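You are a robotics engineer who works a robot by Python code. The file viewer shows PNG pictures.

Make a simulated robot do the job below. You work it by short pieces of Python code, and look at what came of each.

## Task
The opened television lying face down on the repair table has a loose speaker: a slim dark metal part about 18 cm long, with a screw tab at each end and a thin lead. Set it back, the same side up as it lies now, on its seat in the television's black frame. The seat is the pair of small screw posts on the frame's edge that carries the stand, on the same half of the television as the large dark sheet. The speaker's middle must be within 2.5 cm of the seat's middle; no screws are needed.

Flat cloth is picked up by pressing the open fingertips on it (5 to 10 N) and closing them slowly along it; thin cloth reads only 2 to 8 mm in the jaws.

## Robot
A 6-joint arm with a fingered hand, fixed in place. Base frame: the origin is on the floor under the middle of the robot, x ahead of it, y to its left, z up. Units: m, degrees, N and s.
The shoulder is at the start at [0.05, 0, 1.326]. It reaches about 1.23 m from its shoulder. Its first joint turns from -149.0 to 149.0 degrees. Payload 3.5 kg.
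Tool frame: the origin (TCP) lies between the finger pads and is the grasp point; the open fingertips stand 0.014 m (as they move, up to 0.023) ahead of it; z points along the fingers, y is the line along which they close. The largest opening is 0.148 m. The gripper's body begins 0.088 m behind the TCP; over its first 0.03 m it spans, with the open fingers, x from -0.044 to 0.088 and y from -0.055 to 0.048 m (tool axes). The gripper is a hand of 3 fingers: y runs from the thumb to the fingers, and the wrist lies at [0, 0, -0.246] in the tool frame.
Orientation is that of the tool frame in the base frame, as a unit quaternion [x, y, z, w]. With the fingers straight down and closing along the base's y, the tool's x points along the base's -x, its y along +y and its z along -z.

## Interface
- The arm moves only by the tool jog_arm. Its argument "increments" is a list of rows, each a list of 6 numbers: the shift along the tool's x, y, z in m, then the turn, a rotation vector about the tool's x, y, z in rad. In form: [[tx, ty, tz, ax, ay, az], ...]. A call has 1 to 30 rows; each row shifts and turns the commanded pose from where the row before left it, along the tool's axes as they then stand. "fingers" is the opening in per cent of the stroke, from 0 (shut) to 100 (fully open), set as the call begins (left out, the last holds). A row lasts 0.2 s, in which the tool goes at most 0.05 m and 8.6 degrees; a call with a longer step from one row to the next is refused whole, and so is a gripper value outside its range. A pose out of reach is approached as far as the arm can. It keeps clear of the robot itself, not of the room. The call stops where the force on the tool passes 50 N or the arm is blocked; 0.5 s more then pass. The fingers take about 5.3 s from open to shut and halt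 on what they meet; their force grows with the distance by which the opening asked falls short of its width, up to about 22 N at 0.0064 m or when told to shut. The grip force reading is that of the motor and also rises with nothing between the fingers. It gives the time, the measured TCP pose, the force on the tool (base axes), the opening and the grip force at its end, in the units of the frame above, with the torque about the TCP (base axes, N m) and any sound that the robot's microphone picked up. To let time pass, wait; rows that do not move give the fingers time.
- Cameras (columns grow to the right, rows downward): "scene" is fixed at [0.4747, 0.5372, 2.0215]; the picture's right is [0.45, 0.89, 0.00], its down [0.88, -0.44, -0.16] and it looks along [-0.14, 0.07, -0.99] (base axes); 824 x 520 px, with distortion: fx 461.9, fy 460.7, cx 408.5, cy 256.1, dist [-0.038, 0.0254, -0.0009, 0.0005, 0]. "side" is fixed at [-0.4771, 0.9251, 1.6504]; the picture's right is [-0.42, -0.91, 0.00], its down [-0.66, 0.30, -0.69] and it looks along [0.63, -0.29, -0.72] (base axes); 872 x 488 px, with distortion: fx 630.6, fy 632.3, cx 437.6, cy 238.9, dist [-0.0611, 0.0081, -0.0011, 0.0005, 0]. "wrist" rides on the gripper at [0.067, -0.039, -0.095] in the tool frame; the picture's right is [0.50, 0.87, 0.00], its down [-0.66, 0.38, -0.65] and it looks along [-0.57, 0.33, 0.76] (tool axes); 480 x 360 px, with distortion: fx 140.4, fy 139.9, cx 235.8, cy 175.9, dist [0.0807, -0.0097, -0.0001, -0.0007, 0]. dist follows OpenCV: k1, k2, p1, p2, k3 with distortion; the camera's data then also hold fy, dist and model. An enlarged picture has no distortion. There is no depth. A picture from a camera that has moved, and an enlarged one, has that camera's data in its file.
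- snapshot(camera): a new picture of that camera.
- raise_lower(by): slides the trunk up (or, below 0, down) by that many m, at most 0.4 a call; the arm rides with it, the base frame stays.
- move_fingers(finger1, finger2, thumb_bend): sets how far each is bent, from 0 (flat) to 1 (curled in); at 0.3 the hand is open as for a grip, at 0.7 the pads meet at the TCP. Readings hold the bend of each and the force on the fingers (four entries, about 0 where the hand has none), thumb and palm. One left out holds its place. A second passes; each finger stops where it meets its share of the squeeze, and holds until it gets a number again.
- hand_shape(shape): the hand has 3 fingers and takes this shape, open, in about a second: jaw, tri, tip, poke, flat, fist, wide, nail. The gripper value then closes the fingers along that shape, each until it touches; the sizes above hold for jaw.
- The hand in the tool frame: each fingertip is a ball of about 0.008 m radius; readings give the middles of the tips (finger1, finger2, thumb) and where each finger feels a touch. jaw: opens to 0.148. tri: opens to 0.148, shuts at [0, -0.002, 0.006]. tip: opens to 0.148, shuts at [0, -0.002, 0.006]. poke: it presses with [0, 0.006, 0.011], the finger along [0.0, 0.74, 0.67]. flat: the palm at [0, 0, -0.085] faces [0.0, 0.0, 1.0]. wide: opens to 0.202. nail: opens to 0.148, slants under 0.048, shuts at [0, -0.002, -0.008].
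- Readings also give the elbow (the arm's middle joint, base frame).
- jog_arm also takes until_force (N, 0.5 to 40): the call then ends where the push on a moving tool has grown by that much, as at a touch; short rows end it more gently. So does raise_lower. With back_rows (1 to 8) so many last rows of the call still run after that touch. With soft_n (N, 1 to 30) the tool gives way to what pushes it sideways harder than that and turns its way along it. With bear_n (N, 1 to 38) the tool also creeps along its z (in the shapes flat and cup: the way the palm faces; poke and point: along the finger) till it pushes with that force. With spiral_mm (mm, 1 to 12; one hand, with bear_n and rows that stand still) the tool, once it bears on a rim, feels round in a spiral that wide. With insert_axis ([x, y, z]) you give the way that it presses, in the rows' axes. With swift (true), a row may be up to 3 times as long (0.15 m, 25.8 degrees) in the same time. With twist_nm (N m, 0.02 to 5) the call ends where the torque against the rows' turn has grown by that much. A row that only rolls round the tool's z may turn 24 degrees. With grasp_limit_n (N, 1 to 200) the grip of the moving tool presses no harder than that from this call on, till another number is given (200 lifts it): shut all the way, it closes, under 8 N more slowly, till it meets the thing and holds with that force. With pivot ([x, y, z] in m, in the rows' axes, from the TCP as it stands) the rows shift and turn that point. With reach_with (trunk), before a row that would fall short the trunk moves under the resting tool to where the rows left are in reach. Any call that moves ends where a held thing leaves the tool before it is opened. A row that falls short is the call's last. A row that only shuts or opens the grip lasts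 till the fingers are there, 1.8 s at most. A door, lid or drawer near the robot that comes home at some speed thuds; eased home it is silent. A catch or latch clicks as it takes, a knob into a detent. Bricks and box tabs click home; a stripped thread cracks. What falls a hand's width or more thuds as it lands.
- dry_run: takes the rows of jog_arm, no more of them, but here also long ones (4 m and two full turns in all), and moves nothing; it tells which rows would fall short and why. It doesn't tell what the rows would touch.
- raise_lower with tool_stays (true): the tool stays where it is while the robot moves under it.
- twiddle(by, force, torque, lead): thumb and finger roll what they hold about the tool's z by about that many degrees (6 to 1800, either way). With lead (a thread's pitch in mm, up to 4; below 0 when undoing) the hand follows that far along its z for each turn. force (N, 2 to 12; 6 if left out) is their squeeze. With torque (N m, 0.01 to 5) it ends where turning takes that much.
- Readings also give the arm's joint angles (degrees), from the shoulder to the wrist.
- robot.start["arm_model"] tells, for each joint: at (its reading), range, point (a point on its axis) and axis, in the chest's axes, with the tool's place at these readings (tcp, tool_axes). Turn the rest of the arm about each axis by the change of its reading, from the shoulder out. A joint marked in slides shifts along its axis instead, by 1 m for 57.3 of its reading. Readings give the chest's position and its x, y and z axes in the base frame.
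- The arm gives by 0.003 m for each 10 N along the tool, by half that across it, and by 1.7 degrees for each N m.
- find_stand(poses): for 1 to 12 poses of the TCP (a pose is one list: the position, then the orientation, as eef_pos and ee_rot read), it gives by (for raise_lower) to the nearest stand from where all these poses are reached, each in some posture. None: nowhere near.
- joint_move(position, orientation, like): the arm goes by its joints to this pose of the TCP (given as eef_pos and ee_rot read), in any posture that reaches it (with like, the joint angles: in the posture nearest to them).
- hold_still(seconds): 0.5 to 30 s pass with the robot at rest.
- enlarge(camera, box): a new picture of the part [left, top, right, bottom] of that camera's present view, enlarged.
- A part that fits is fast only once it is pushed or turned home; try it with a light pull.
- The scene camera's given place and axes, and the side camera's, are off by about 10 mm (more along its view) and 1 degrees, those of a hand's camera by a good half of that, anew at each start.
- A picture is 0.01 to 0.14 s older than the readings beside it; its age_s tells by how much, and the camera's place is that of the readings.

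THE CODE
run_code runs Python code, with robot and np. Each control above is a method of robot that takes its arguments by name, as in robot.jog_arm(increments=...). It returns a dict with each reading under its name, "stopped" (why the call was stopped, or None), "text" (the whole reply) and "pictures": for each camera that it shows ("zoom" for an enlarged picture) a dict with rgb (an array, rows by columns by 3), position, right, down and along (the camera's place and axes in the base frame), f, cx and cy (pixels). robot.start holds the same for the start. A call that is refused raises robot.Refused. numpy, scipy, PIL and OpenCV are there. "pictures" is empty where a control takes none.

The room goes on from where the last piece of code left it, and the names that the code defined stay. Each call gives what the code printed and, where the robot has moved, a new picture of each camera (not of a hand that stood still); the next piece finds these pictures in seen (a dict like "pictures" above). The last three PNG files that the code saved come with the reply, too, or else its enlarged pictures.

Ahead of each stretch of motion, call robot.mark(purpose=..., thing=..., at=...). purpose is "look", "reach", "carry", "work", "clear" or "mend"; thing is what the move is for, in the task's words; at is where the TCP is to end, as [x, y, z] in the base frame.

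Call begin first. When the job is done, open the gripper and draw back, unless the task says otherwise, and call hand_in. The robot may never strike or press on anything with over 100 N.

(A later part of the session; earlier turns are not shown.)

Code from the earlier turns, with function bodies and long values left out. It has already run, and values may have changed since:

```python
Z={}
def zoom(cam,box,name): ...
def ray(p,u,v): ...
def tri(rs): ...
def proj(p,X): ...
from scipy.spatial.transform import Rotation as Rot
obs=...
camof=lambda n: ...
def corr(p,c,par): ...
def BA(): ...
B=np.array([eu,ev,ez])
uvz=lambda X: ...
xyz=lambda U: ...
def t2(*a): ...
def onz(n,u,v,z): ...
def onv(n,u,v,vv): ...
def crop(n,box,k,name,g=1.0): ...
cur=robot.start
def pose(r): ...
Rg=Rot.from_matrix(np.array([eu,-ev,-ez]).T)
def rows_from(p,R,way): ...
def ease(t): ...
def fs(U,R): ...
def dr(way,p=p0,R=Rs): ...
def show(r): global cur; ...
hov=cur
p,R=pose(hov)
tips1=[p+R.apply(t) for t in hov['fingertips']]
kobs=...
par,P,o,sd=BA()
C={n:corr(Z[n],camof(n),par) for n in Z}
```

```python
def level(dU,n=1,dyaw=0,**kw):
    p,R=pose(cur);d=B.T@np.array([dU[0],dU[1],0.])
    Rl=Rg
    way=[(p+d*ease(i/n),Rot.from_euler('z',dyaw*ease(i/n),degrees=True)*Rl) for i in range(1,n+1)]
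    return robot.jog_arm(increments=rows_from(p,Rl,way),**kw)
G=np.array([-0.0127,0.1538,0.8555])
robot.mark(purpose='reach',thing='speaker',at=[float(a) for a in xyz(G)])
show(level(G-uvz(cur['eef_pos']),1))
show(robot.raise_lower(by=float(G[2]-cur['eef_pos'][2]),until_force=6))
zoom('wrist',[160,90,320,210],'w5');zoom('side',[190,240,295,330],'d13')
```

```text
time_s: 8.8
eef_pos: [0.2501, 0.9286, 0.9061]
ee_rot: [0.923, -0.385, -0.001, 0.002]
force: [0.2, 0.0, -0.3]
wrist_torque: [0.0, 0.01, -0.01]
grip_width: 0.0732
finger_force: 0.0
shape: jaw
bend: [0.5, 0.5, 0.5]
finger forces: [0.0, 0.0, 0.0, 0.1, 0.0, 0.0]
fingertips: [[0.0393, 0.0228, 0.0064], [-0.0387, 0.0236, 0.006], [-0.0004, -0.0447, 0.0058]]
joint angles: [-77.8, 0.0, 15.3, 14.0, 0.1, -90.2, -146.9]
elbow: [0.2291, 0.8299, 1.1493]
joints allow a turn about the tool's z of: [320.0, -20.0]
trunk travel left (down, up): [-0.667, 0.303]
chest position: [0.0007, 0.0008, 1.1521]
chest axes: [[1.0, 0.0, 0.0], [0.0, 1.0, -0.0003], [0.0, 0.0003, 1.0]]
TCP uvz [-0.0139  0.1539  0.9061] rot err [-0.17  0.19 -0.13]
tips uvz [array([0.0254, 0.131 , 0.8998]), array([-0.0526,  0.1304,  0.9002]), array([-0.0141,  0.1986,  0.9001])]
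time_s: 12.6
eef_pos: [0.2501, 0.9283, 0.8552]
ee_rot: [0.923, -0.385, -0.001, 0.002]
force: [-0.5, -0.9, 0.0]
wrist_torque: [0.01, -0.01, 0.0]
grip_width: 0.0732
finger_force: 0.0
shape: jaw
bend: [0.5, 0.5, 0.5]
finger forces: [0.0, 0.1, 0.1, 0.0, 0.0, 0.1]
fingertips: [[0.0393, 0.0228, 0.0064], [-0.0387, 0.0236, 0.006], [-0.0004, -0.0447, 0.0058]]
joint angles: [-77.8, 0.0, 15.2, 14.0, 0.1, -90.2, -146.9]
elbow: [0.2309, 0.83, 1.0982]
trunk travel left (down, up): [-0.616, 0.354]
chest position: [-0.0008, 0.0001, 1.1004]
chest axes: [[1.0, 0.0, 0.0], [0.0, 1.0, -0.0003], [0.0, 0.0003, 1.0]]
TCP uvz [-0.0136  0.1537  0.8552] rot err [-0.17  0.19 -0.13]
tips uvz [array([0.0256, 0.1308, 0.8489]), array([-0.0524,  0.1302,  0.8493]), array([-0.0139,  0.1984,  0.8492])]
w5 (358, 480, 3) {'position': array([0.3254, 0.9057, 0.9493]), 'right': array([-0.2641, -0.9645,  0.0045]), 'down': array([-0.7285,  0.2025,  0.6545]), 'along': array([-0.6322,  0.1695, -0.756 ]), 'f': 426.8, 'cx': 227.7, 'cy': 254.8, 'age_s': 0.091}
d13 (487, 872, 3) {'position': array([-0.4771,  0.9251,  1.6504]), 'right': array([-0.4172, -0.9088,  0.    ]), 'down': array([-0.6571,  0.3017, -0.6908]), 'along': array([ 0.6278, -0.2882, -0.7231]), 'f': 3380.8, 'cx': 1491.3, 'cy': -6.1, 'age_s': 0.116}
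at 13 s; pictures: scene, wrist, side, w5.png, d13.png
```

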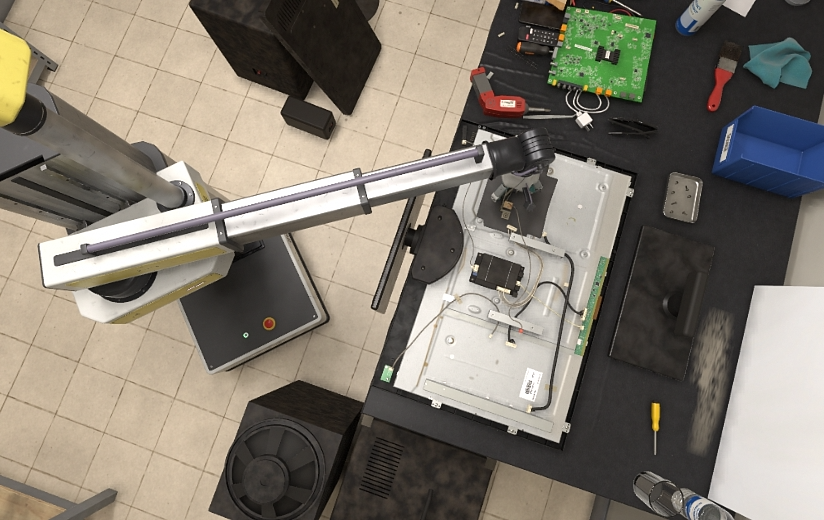

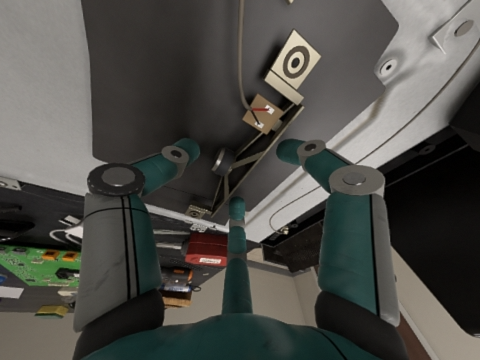

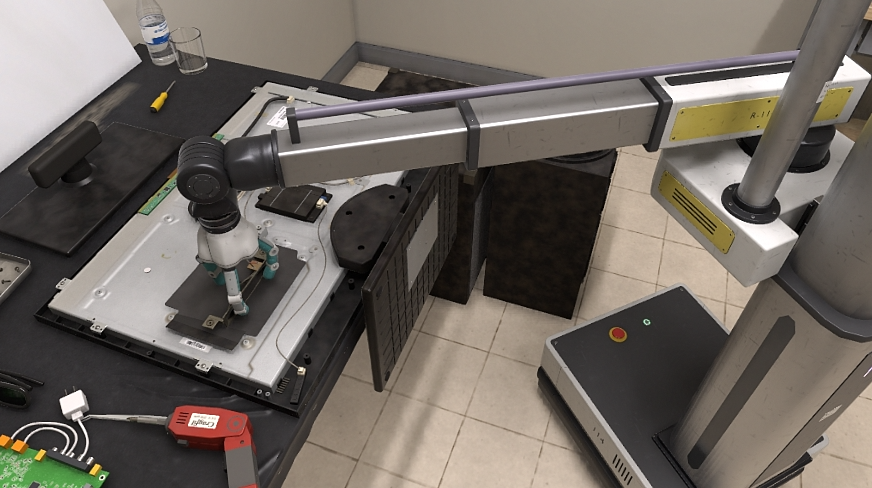

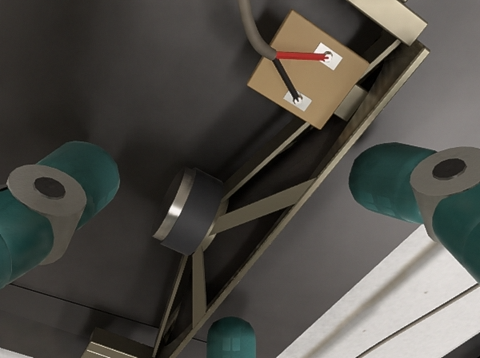

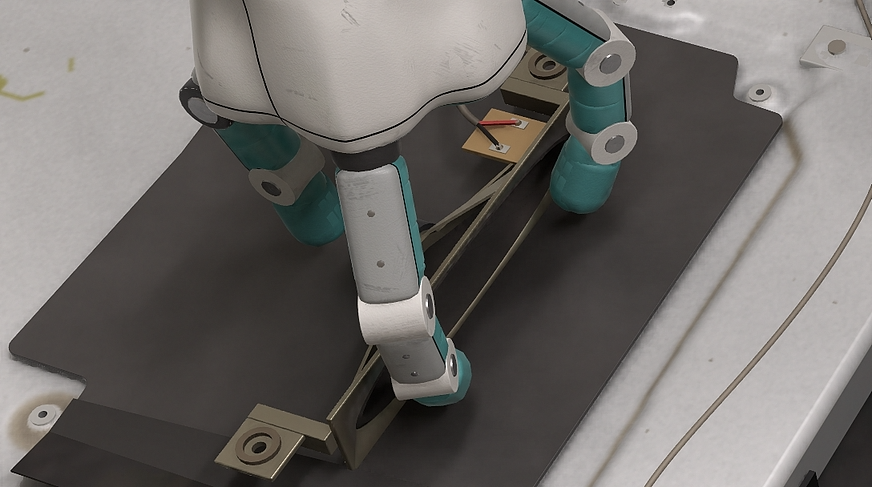

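```python
C={n:corr(Z[n],camof(n),par) for n in Z}
for k in ['sold1','sold2']: print(k,proj(C['w5'],P[k]).round(1))
show(robot.jog_arm(increments=[[0]*6],fingers=0,grasp_limit_n=12))
zoom('wrist',[160,90,320,210],'w6');zoom('side',[190,240,295,330],'d14')
```

```text
sold1 [296.   97.2]
sold2 [326.7  54.7]
time_s: 14.9
eef_pos: [0.25, 0.9283, 0.8552]
ee_rot: [0.923, -0.385, -0.001, 0.002]
force: [0.5, -0.2, -0.1]
mean force: [-0.03, -0.03, 0.24]
wrist_torque: [-0.01, 0.0, 0.0]
grip_width: 0.035
finger_force: 12.1
shape: jaw
bend: [0.66, 0.65, 0.59]
finger forces: [6.8, 6.2, 0.0, 0.0, 13.0, 0.1]
fingertips: [[0.0141, 0.0134, 0.003], [-0.0145, 0.0127, 0.0028], [-0.0004, -0.0272, 0.0057]]
touch: [[0.014, 0.0066, 0.0041], [-0.0139, 0.0064, 0.0038], [-0.0002, -0.0219, 0.0056]]
joint angles: [-77.9, 0.0, 15.2, 14.0, 0.1, -90.2, -146.9]
elbow: [0.2309, 0.83, 1.0982]
joints allow a turn about the tool's z of: [320.0, -20.0]
trunk travel left (down, up): [-0.616, 0.354]
chest position: [-0.0008, 0.0001, 1.1005]
chest axes: [[1.0, 0.0, 0.0], [0.0, 1.0, -0.0003], [0.0, 0.0003, 1.0]]
TCP uvz [-0.0137  0.1536  0.8552] rot err [-0.17  0.19 -0.13]
tips uvz [array([4.000e-04, 1.402e-01, 8.523e-01]), array([-0.0282,  0.141 ,  0.8525]), array([-0.014 ,  0.1808,  0.8494])]
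w6 (358, 480, 3) {'position': array([0.3253, 0.9058, 0.9494]), 'right': array([-0.264 , -0.9646,  0.0046]), 'down': array([-0.7285,  0.2025,  0.6546]), 'along': array([-0.6322,  0.1694, -0.756 ]), 'f': 426.8, 'cx': 227.7, 'cy': 254.8, 'age_s': 0.1}
d14 (487, 872, 3) {'position': array([-0.4771,  0.9251,  1.6504]), 'right': array([-0.4172, -0.9088,  0.    ]), 'down': array([-0.6571,  0.3017, -0.6908]), 'along': array([ 0.6278, -0.2882, -0.7231]), 'f': 3380.8, 'cx': 1491.3, 'cy': -6.1, 'age_s': 0.093}
at 15 s; pictures: scene, wrist, side, w6.png, d14.png
```

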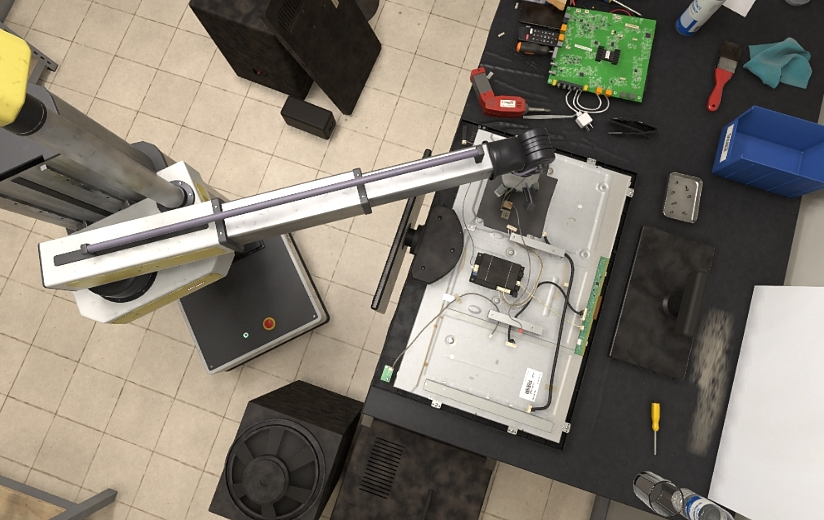

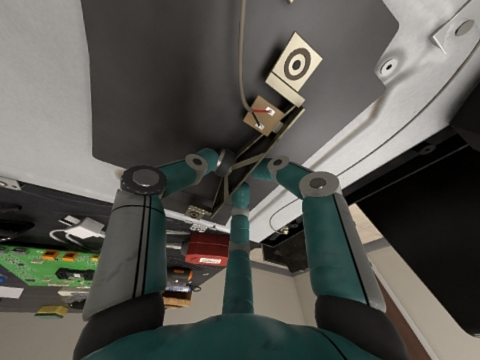

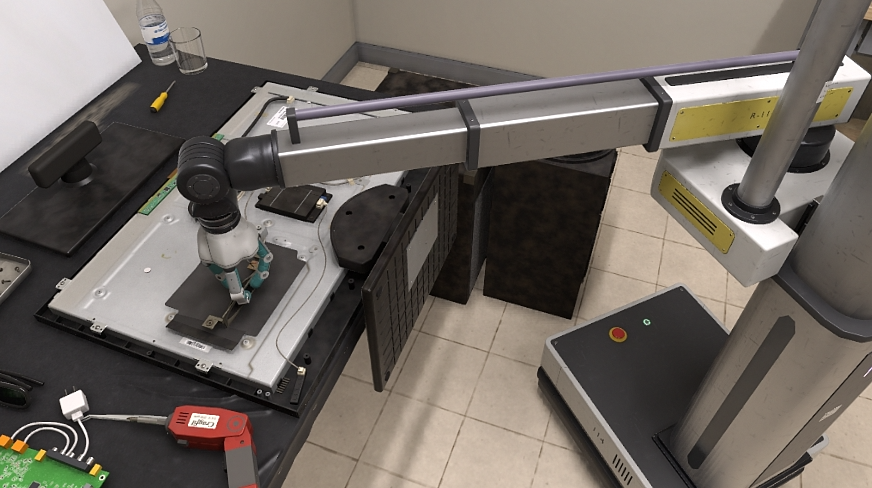

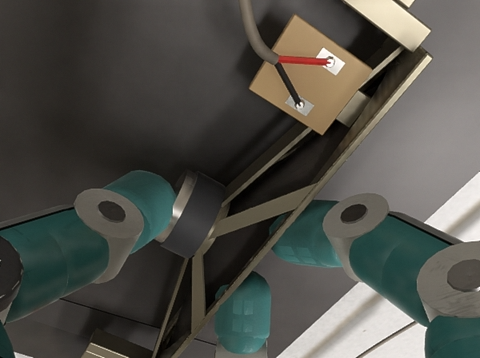

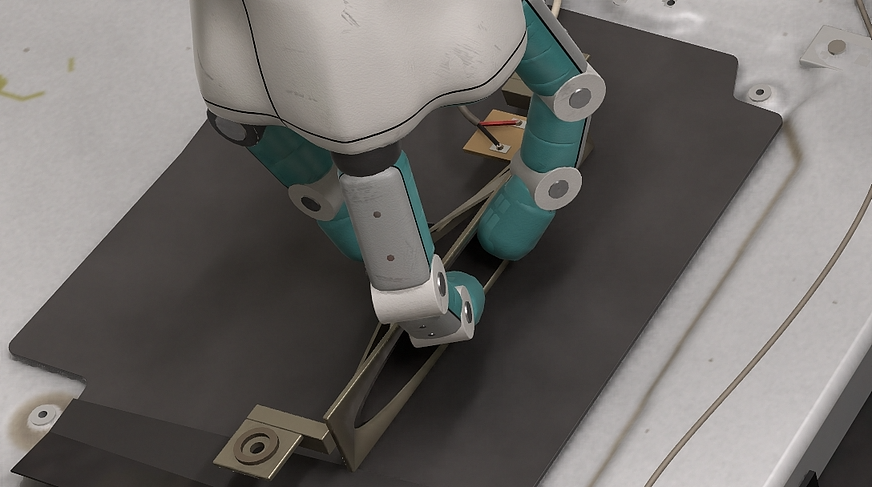

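```python
robot.mark(purpose='carry',thing='speaker',at=[float(a) for a in xyz([0.0,-0.007,0.834])])
show(robot.raise_lower(by=0.04))
zoom('wrist',[160,90,320,210],'w7');zoom('side',[170,130,340,345],'d15');zoom('scene',[450,150,590,345],'s15')
```

```text
time_s: 16.0
eef_pos: [0.2498, 0.93, 0.8958]
ee_rot: [0.923, -0.385, -0.001, 0.002]
force: [1.3, 0.5, -0.8]
wrist_torque: [-0.02, -0.02, 0.02]
grip_width: 0.0351
finger_force: 11.8
shape: jaw
bend: [0.66, 0.66, 0.59]
finger forces: [6.7, 6.2, 0.0, 0.1, 13.0, 0.0]
fingertips: [[0.0121, 0.0136, 0.0036], [-0.0131, 0.0127, 0.0025], [-0.0004, -0.0272, 0.0057]]
touch: [[0.0129, 0.0067, 0.0041], [-0.0133, 0.0067, 0.0045], [-0.0002, -0.0214, 0.0063]]
joint angles: [-77.8, 0.0, 15.3, 14.0, 0.1, -90.2, -146.9]
elbow: [0.2253, 0.8303, 1.1432]
trunk travel left (down, up): [-0.656, 0.314]
chest position: [0.0002, 0.0002, 1.1408]
chest axes: [[1.0, 0.0, 0.0], [0.0, 1.0, -0.0004], [0.0, 0.0004, 1.0]]
TCP uvz [-0.0151  0.1547  0.8958] rot err [-0.17  0.19 -0.13]
tips uvz [array([-0.003 ,  0.1411,  0.8923]), array([-0.0282,  0.142 ,  0.8934]), array([-0.0154,  0.1819,  0.89  ])]
w7 (358, 480, 3) {'position': array([0.3251, 0.9079, 0.9894]), 'right': array([-0.263 , -0.9647,  0.0046]), 'down': array([-0.7281,  0.2016,  0.6552]), 'along': array([-0.633 ,  0.169 , -0.7555]), 'f': 426.8, 'cx': 227.7, 'cy': 254.8, 'age_s': 0.11}
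d15 (487, 872, 3) {'position': array([-0.4771,  0.9251,  1.6504]), 'right': array([-0.4172, -0.9088,  0.    ]), 'down': array([-0.6571,  0.3017, -0.6908]), 'along': array([ 0.6278, -0.2882, -0.7231]), 'f': 1414.0, 'cx': 849.8, 'cy': 246.4, 'age_s': 0.103}
s15 (517, 824, 3) {'position': array([0.4747, 0.5372, 2.0215]), 'right': array([0.4505, 0.8928, 0.    ]), 'down': array([ 0.8815, -0.4448, -0.1585]), 'along': array([-0.1415,  0.0714, -0.9874]), 'f': 1214.9, 'cx': 117.1, 'cy': 281.1, 'age_s': 0.087}
at 16 s; pictures: scene, wrist, side, w7.png, d15.png, s15.png
```

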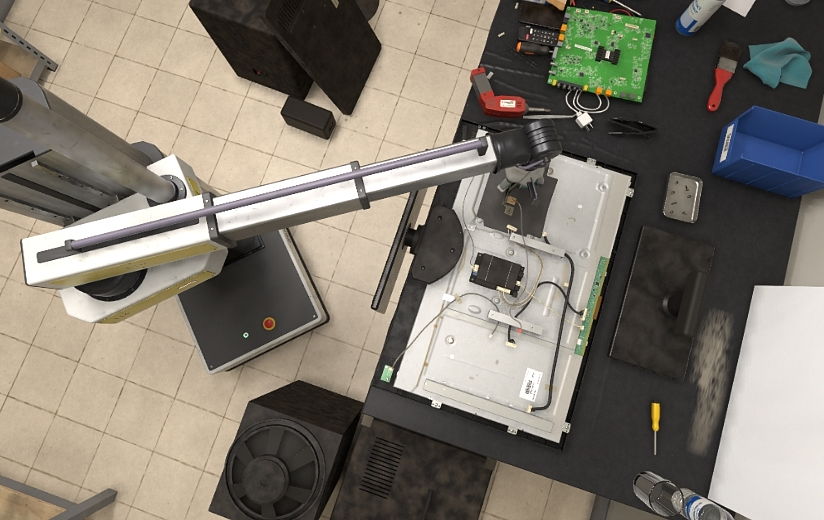

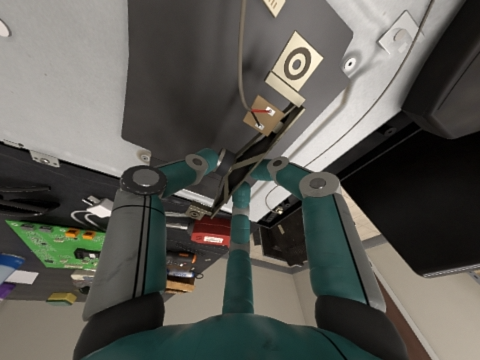

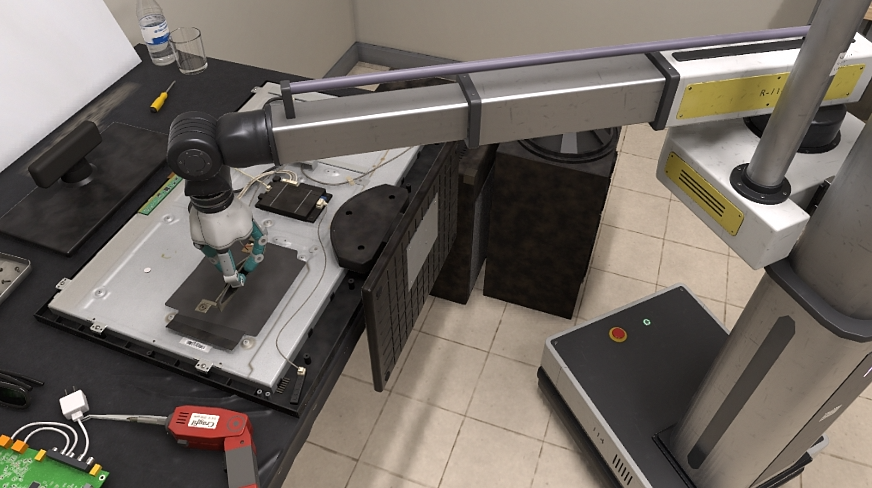

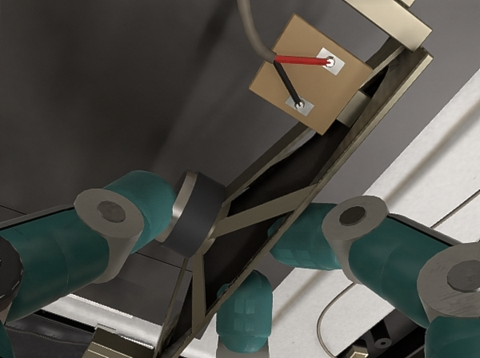

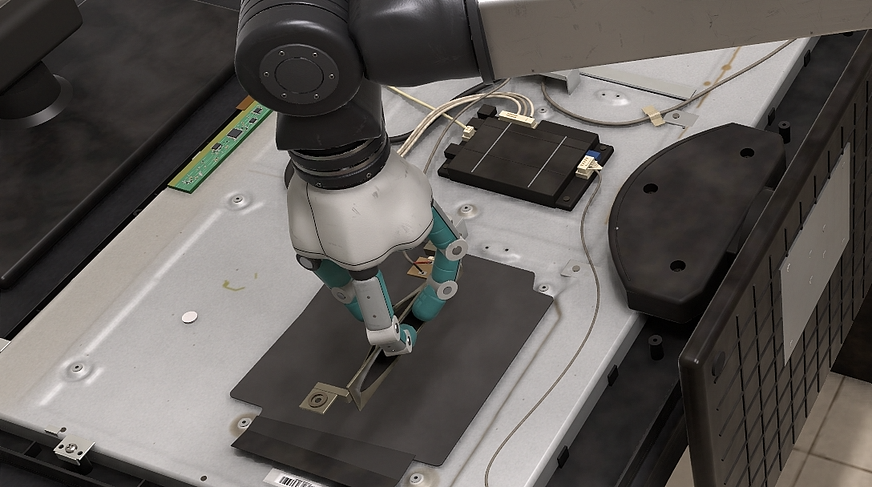

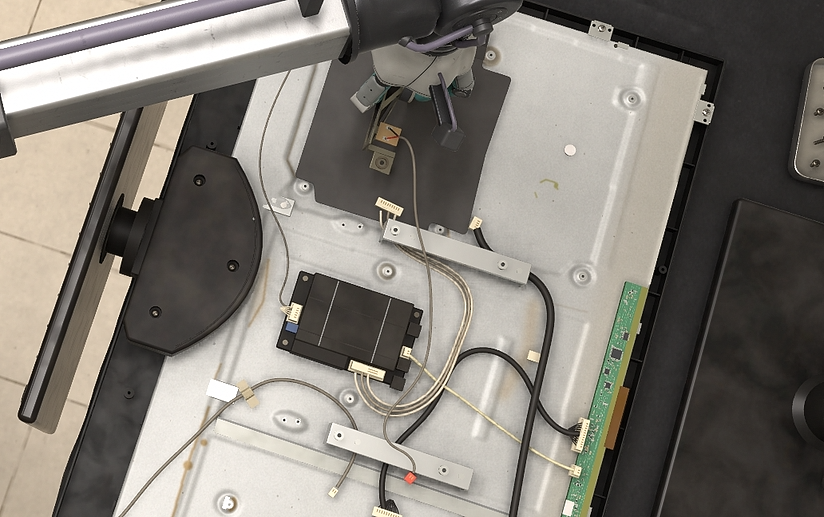

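```python
zoom('wrist',[170,20,400,230],'w8');zoom('side',[180,235,290,325],'d16');zoom('scene',[470,160,560,240],'s16')
```

```text
w8 (358, 480, 3) {'position': array([0.3251, 0.9079, 0.9894]), 'right': array([-0.263 , -0.9647,  0.0046]), 'down': array([-0.7281,  0.2016,  0.6552]), 'along': array([-0.633 ,  0.169 , -0.7555]), 'f': 254.2, 'cx': 160.9, 'cy': 262.0, 'age_s': 0.11}
d16 (487, 872, 3) {'position': array([-0.4771,  0.9251,  1.6504]), 'right': array([-0.4172, -0.9088,  0.    ]), 'down': array([-0.6571,  0.3017, -0.6908]), 'along': array([ 0.6278, -0.2882, -0.7231]), 'f': 3380.8, 'cx': 1532.1, 'cy': 20.7, 'age_s': 0.103}
s16 (517, 824, 3) {'position': array([0.4747, 0.5372, 2.0215]), 'right': array([0.4505, 0.8928, 0.    ]), 'down': array([ 0.8815, -0.4448, -0.1585]), 'along': array([-0.1415,  0.0714, -0.9874]), 'f': 2967.0, 'cx': -274.1, 'cy': 621.0, 'age_s': 0.087}
at 16 s; pictures: w8.png, d16.png, s16.png
```

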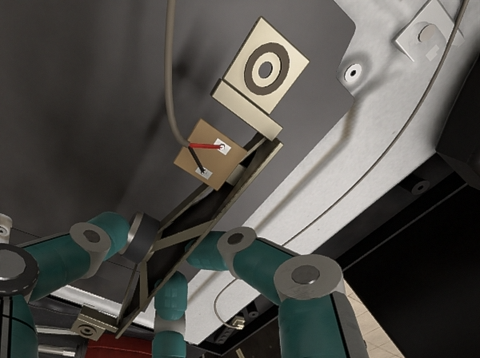

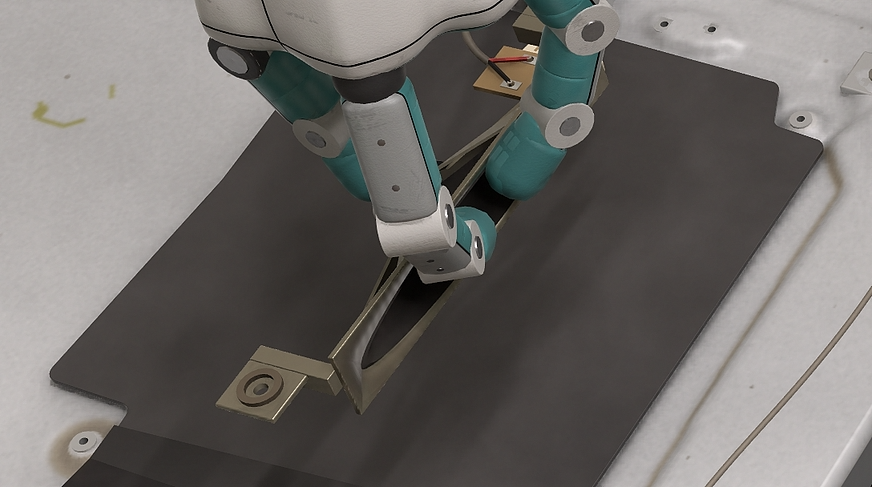

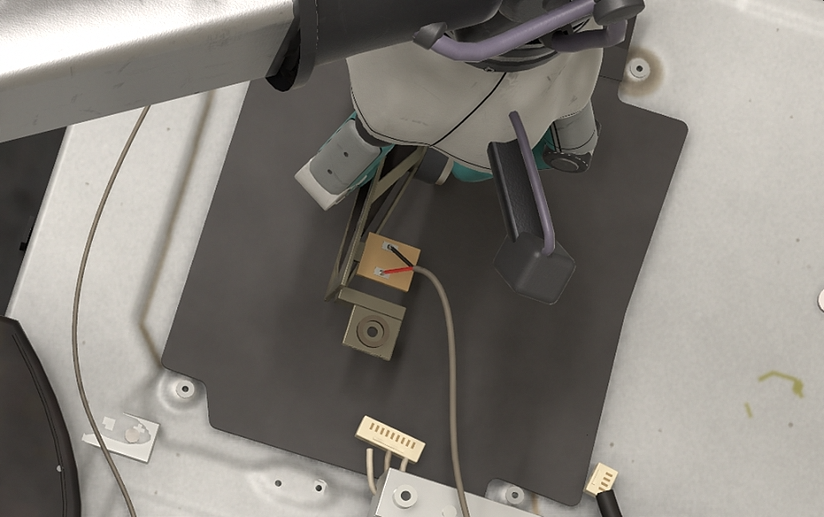

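```python
C={n:corr(Z[n],camof(n),par) for n in Z}
tA=t2(('d16',260,387),('w8',87,329));tB=t2(('s16',371.5,331),('w8',266,69))
print(tA,tB,t2(('d16',510,83),('s16',389,246),('w8',203,172)))
print('corner top',t2(('d16',330,359),('w8',119,336)),'bot',onv('d16',362,414,0.1475))
print('tab A corners',[onz('d16',u,v,0.8895) for u,v in [(216,403),(273,420),(306,376)]])
print('boss3 check',proj(C['w8'],P['boss3']),proj(C['w8'],P['postB']))
mid=(tA[0]+tB[0])/2;seat=(uvz(P['postA'])+uvz(P['postB']))/2
d=tB[0]-tA[0];e=uvz(P['postB'])-uvz(P['postA'])
print(mid,seat,seat-mid,np.degrees(np.arctan2(d[1],d[0])),np.degrees(np.arctan2(e[1],e[0])))
print('panel foot',onz('d3',280+350/3,20+490/3,.8068),'panel top edge s',onz('s3',150+570/2,40+380/2,0.822),onz('s3',150+462/2,40+705/2,0.822))
print('panel top edge d',onv('d3',280+335/3,20+430/3,0.0268))
print('wall',onz('s3',330,170,0.818),onz('d3',280+590/3,20+640/3,.818))
print('plate',onz('s3',239,108,.93),t2(('s3',222,90),('d3',560,88)))
print('block corner',t2(('s3',375,453),('d4',677,408)),onz('s3',325,439,.858))
```

```text
(array([-0.0938,  0.1658,  0.8905]), array([0., 0.])) (array([0.0666, 0.165 , 0.8897]), array([0.0003, 0.0003])) (array([0.0315, 0.1622, 0.8912]), array([0.0005, 0.0008, 0.0012]))
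corner top (array([-0.0819,  0.1479,  0.8968]), array([0.0007, 0.0007])) bot [-0.0798  0.1475  0.869 ]
tab A corners [array([-0.1024,  0.1748,  0.8895]), array([-0.1019,  0.1562,  0.8895]), array([-0.0854,  0.1565,  0.8895])]
boss3 check [357.04624427  70.10539786] [423.88062255 186.56754534]
[-0.0136  0.1654  0.8901] [7.70788809e-04 4.00917066e-03 8.24480419e-01] [ 0.01437079 -0.16139083 -0.06561958] -0.2857621168765327 -0.0634567854412234
panel foot [0.0067 0.0257 0.8068] panel top edge s [-0.0191  0.0272  0.822 ] [0.0602 0.0271 0.822 ]
panel top edge d [0.0075 0.0268 0.8205]
wall [-0.0326 -0.0262  0.818 ] [-0.013  -0.0263  0.818 ]
plate [-0.0039 -0.0644  0.93  ] (array([-0.0072, -0.0736,  0.9343]), array([0.0006, 0.0006]))
block corner (array([0.0964, 0.0323, 0.8532]), array([0.0007, 0.0007])) [0.0982 0.0107 0.858 ]
at 16 s; pictures: none, as the robot has not moved
```

```python
show(level([0.0144,-0.1616],10,dyaw=0.2))
if cur['stopped'] is None:
    show(robot.raise_lower(by=-0.042,until_force=5))
zoom('wrist',[170,20,400,230],'w9');zoom('side',[260,255,385,385],'d17');zoom('scene',[425,140,505,220],'s17')
```

```text
time_s: 18.4
eef_pos: [0.1461, 0.804, 0.8952]
ee_rot: [0.925, -0.381, -0.001, 0.001]
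force: [-0.3, -0.4, -0.2]
wrist_torque: [0.0, -0.02, -0.01]
grip_width: 0.035
finger_force: 11.9
shape: jaw
bend: [0.66, 0.66, 0.59]
finger forces: [6.7, 6.2, 0.0, 0.0, 13.0, 0.1]
fingertips: [[0.0125, 0.0123, 0.0036], [-0.0131, 0.0127, 0.0025], [-0.0004, -0.0272, 0.0057]]
touch: [[0.0126, 0.0071, 0.0041], [-0.0133, 0.0075, 0.0044], [-0.0004, -0.0216, 0.0062]]
joint angles: [-83.2, 0.0, 11.2, 10.0, 0.1, -90.1, -142.0]
elbow: [0.1324, 0.7052, 1.1451]
joints allow a turn about the tool's z of: [310.0, -30.0]
trunk travel left (down, up): [-0.656, 0.314]
chest position: [0.0002, -0.0, 1.1409]
chest axes: [[1.0, 0.0, 0.0], [0.0, 1.0, -0.0003], [0.0, 0.0003, 1.0]]
TCP uvz [ 0.0011 -0.0077  0.8952] rot err [-0.06  0.15  0.38]
tips uvz [array([ 0.0137, -0.0199,  0.8916]), array([-0.0119, -0.0205,  0.8927]), array([6.000e-04, 1.950e-02, 8.894e-01])]
time_s: 21.7
eef_pos: [0.1454, 0.8053, 0.853]
ee_rot: [0.925, -0.381, -0.001, 0.001]
force: [0.0, -0.2, -1.5]
wrist_torque: [0.0, 0.01, -0.02]
grip_width: 0.035
finger_force: 12.2
shape: jaw
bend: [0.66, 0.66, 0.59]
finger forces: [6.7, 6.3, 0.0, 0.0, 13.0, 0.0]
fingertips: [[0.0125, 0.0123, 0.0036], [-0.0131, 0.0127, 0.0025], [-0.0004, -0.0272, 0.0057]]
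touch: [[0.0129, 0.0074, 0.0035], [-0.0132, 0.0064, 0.0043], [-0.0004, -0.0222, 0.0062]]
joint angles: [-83.2, 0.0, 11.2, 10.0, 0.1, -90.1, -142.0]
elbow: [0.1332, 0.7056, 1.1006]
trunk travel left (down, up): [-0.614, 0.356]
chest position: [0.0001, 0.0006, 1.0994]
chest axes: [[1.0, 0.0, 0.0], [0.0, 1.0, -0.0003], [0.0, 0.0003, 1.0]]
TCP uvz [-3.00e-04 -7.30e-03  8.53e-01] rot err [-0.06  0.15  0.38]
tips uvz [array([ 0.0123, -0.0195,  0.8494]), array([-0.0133, -0.02  ,  0.8505]), array([-0.0009,  0.0199,  0.8472])]
w9 (358, 480, 3) {'position': array([0.2207, 0.7835, 0.9471]), 'right': array([-0.2549, -0.967 ,  0.0031]), 'down': array([-0.7313,  0.1948,  0.6537]), 'along': array([-0.6327,  0.1644, -0.7568]), 'f': 254.2, 'cx': 160.9, 'cy': 262.0, 'age_s': 0.1}
d17 (487, 872, 3) {'position': array([-0.4771,  0.9251,  1.6504]), 'right': array([-0.4172, -0.9088,  0.    ]), 'down': array([-0.6571,  0.3017, -0.6908]), 'along': array([ 0.6278, -0.2882, -0.7231]), 'f': 2345.7, 'cx': 867.3, 'cy': -60.0, 'age_s': 0.092}
s17 (517, 824, 3) {'position': array([0.4747, 0.5372, 2.0215]), 'right': array([0.4505, 0.8928, 0.    ]), 'down': array([ 0.8815, -0.4448, -0.1585]), 'along': array([-0.1415,  0.0714, -0.9874]), 'f': 2967.0, 'cx': 48.2, 'cy': 749.8, 'age_s': 0.11}
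at 22 s; pictures: scene, wrist, side, w9.png, d17.png, s17.png
```

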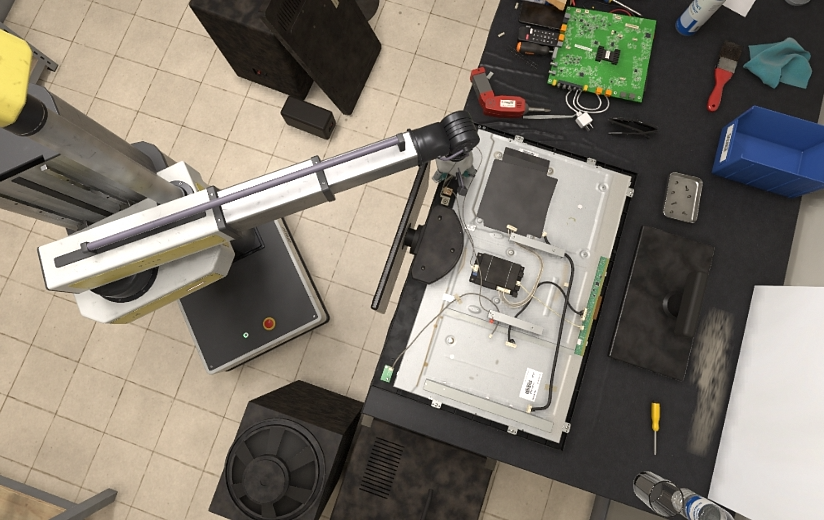

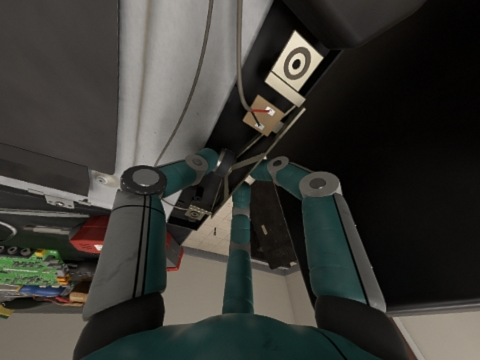

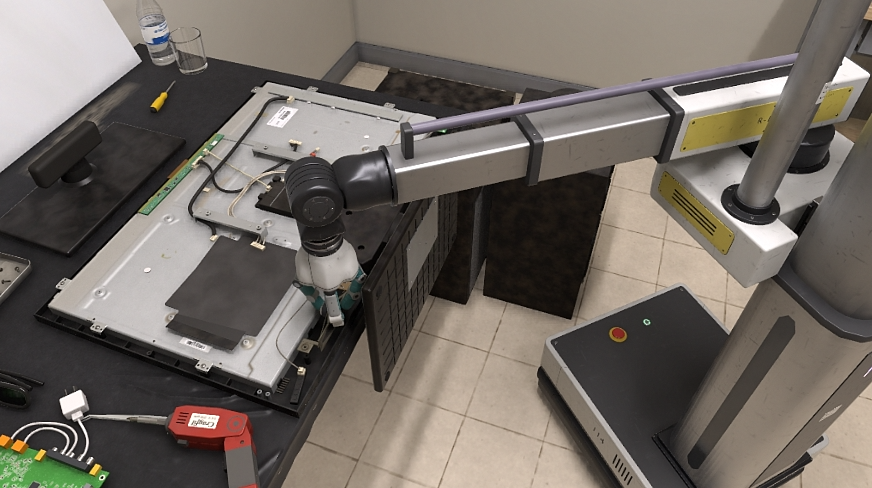

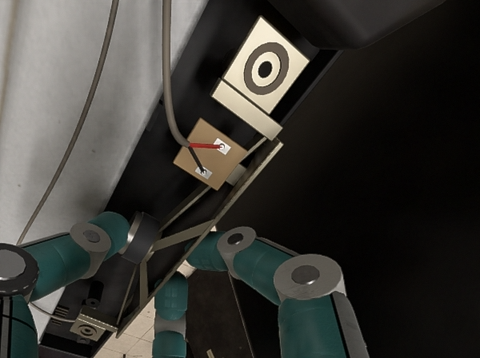

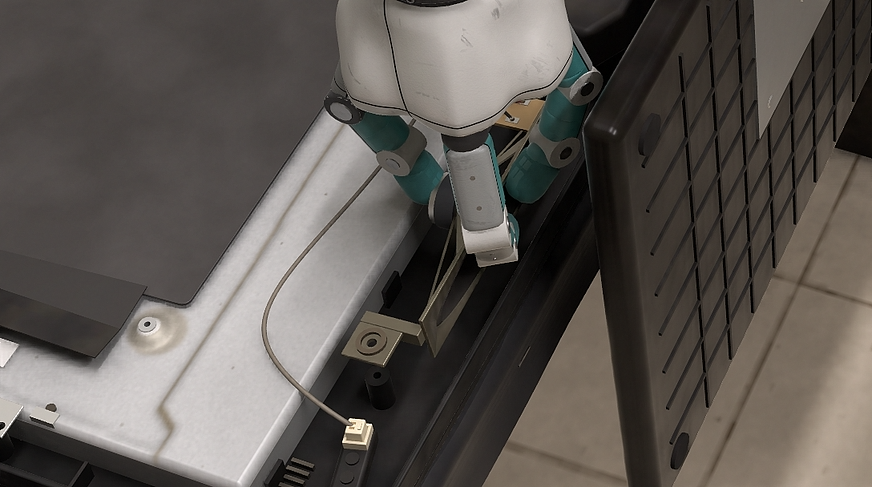

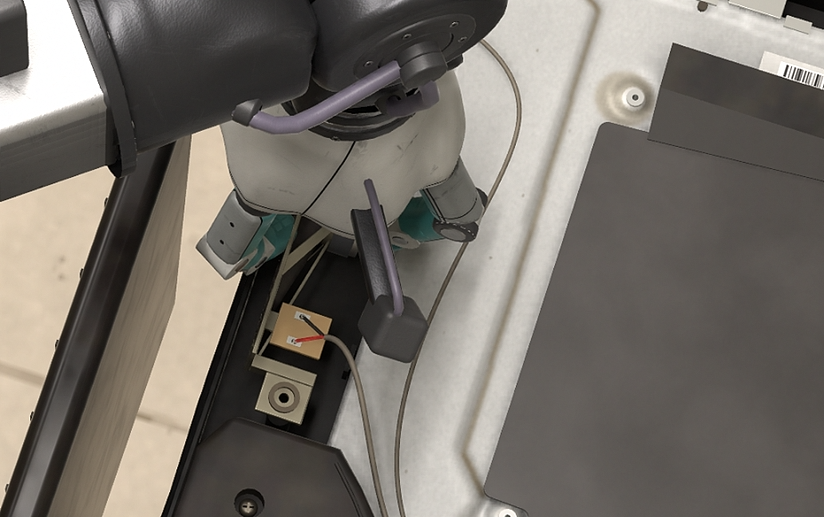

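```python
C={n:corr(Z[n],camof(n),par) for n in Z}
tA=t2(('d17',371,342),('w9',87,329));tB=t2(('s17',283.5,397.5),('w9',265.5,68.5))
print(tA,tB,uvz(P['postA']),uvz(P['postB']))
```

```text
(array([-0.0797,  0.0032,  0.8476]), array([0.0003, 0.0003])) (array([0.0813, 0.004 , 0.8481]), array([0.0002, 0.0002])) [-0.0801129   0.00409875  0.82447521] [0.08165448 0.00391959 0.82448563]
at 22 s; pictures: none, as the robot has not moved
```

```python
show(robot.raise_lower(by=-0.0215,until_force=3))
zoom('wrist',[170,20,400,230],'w10');zoom('side',[270,280,375,385],'d18');zoom('scene',[425,140,505,220],'s18')
```

```text
time_s: 23.6
eef_pos: [0.1459, 0.804, 0.839]
ee_rot: [0.925, -0.381, -0.001, 0.001]
force: [0.2, -0.9, -0.8]
wrist_torque: [0.03, -0.01, -0.01]
grip_width: 0.035
finger_force: 12.5
shape: jaw
bend: [0.66, 0.66, 0.59]
finger forces: [6.6, 6.7, 0.0, 0.1, 14.0, 0.0]
fingertips: [[0.0128, 0.013, 0.0032], [-0.0131, 0.0127, 0.0025], [-0.0004, -0.0272, 0.0057]]
touch: [[0.0132, 0.0066, 0.0046], [-0.0127, 0.0074, 0.0041], [-0.0008, -0.0233, 0.0062]]
joint angles: [-83.2, 0.0, 11.2, 10.0, 0.1, -90.1, -142.0]
elbow: [0.1368, 0.7054, 1.0818]
trunk travel left (down, up): [-0.599, 0.371]
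chest position: [0.0003, -0.0, 1.0857]
chest axes: [[1.0, 0.0, 0.0], [0.0, 1.0, -0.0003], [0.0, 0.0003, 1.0]]
stopped: the force on the tool changed by as much as was asked; the commanded pose is now the measured one
TCP uvz [ 0.001  -0.0078  0.839 ] rot err [-0.06  0.15  0.38]
tips uvz [array([ 0.0139, -0.0207,  0.8358]), array([-0.012 , -0.0206,  0.8365]), array([4.000e-04, 1.940e-02, 8.332e-01])]
w10 (358, 480, 3) {'position': array([0.2203, 0.7835, 0.9321]), 'right': array([-2.563e-01, -9.666e-01, -3.000e-04]), 'down': array([-0.7306,  0.1934,  0.6548]), 'along': array([-0.6329,  0.1681, -0.7557]), 'f': 254.2, 'cx': 160.9, 'cy': 262.0, 'age_s': 0.105}
d18 (487, 872, 3) {'position': array([-0.4771,  0.9251,  1.6504]), 'right': array([-0.4172, -0.9088,  0.    ]), 'down': array([-0.6571,  0.3017, -0.6908]), 'along': array([ 0.6278, -0.2882, -0.7231]), 'f': 2900.3, 'cx': 968.7, 'cy': -188.9, 'age_s': 0.097}
s18 (517, 824, 3) {'position': array([0.4747, 0.5372, 2.0215]), 'right': array([0.4505, 0.8928, 0.    ]), 'down': array([ 0.8815, -0.4448, -0.1585]), 'along': array([-0.1415,  0.0714, -0.9874]), 'f': 2967.0, 'cx': 48.2, 'cy': 749.8, 'age_s': 0.114}
at 24 s; pictures: scene, wrist, side, w10.png, d18.png, s18.png
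```

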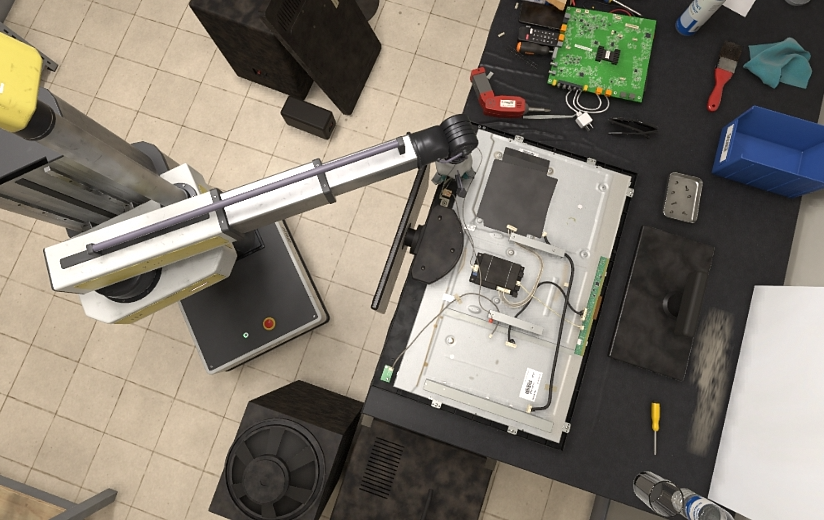

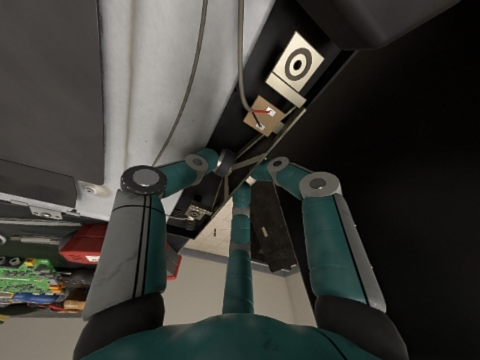

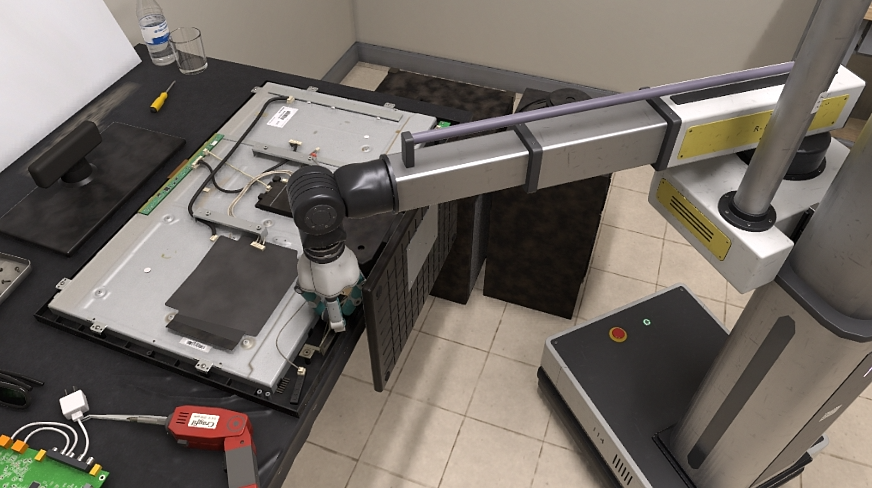

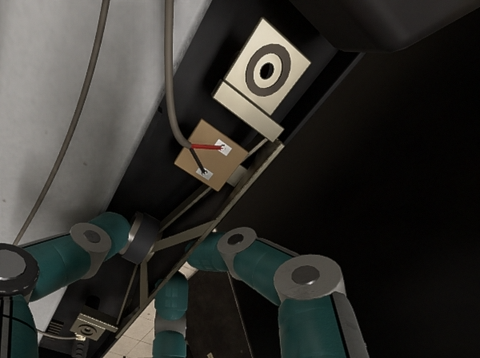

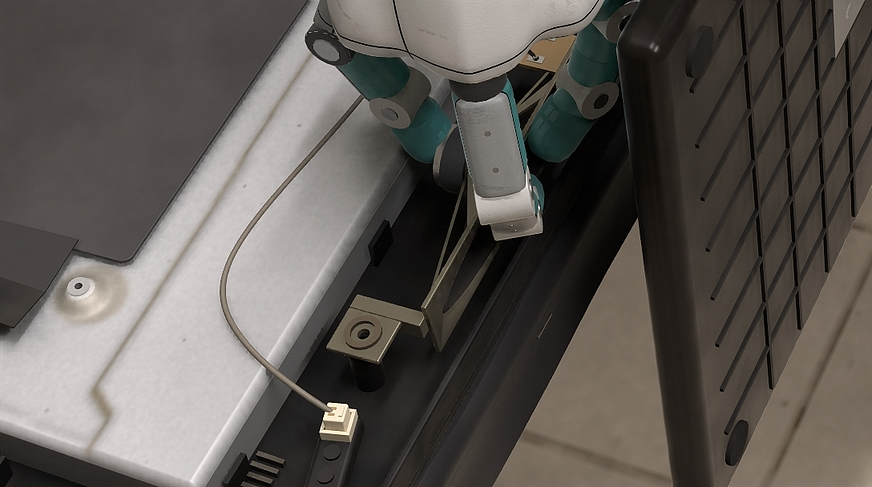

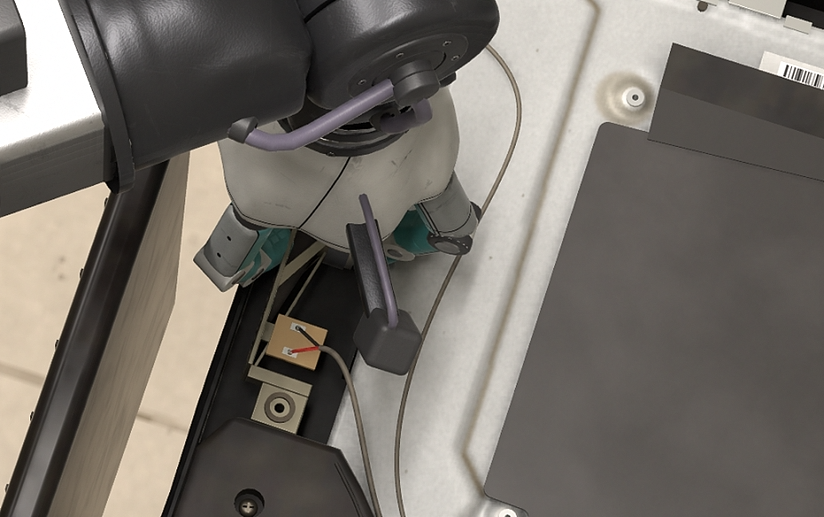

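```python
C={n:corr(Z[n],camof(n),par) for n in Z}
tA=t2(('d18',363.5,333),('w10',87,329));tB=t2(('s18',279.5,407),('w10',267,70.5))
print(tA,tB,uvz(P['postA']),uvz(P['postB']))
print('corner top',t2(('d18',423,307),('w10',120,337)),'bot',onv('d18',441,351,-0.014))
show(robot.hold_still(seconds=0.5))
zoom('wrist',[180,125,270,195],'w11');zoom('side',[290,285,350,365],'d19')
crop('d19',(230,0,650,487),2,'c1',0.55);crop('w11',(0,0,480,358),2,'c2',0.55)
```

```text
(array([-0.0796,  0.003 ,  0.8332]), array([0.0002, 0.0002])) (array([0.0808, 0.0031, 0.832 ]), array([0.0005, 0.0005])) [-0.0801129   0.00409875  0.82447521] [0.08165448 0.00391959 0.82448563]
corner top (array([-0.0671, -0.015 ,  0.8403]), array([0.0009, 0.0009])) bot [-0.0628 -0.014   0.8074]
time_s: 24.1
eef_pos: [0.1459, 0.804, 0.8389]
ee_rot: [0.925, -0.381, -0.001, 0.001]
force: [-0.3, -0.9, -0.8]
mean force: [-0.19, -0.31, -0.7]
wrist_torque: [0.0, -0.01, -0.01]
grip_width: 0.035
finger_force: 11.7
shape: jaw
bend: [0.66, 0.66, 0.59]
finger forces: [6.8, 6.8, 0.1, 0.0, 13.8, 0.1]
fingertips: [[0.0128, 0.013, 0.0032], [-0.0131, 0.0127, 0.0025], [-0.0004, -0.0272, 0.0057]]
touch: [[0.0127, 0.0067, 0.004], [-0.0132, 0.0066, 0.0039], [0.0003, -0.0218, 0.0064]]
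joint angles: [-83.2, 0.0, 11.2, 10.0, 0.1, -90.1, -142.0]
elbow: [0.1368, 0.7054, 1.0818]
trunk travel left (down, up): [-0.599, 0.371]
chest position: [0.0003, -0.0, 1.0856]
chest axes: [[1.0, -0.0001, 0.0], [0.0001, 1.0, -0.0002], [0.0, 0.0002, 1.0]]
TCP uvz [ 0.001  -0.0078  0.8389] rot err [-0.06  0.15  0.38]
tips uvz [array([ 0.0139, -0.0207,  0.8357]), array([-0.012 , -0.0206,  0.8364]), array([4.000e-04, 1.940e-02, 8.331e-01])]
w11 (358, 480, 3) {'position': array([0.2204, 0.7835, 0.932 ]), 'right': array([-2.563e-01, -9.666e-01,  2.000e-04]), 'down': array([-0.7302,  0.1937,  0.6551]), 'along': array([-0.6333,  0.1678, -0.7555]), 'f': 723.1, 'cx': 293.9, 'cy': 260.0, 'age_s': 0.113}
d19 (487, 872, 3) {'position': array([-0.4771,  0.9251,  1.6504]), 'right': array([-0.4172, -0.9088,  0.    ]), 'down': array([-0.6571,  0.3017, -0.6908]), 'along': array([ 0.6278, -0.2882, -0.7231]), 'f': 3810.3, 'cx': 1149.9, 'cy': -278.4, 'age_s': 0.106}
at 24 s; pictures: scene, wrist, side, d19.png, c1.png, c2.png
```

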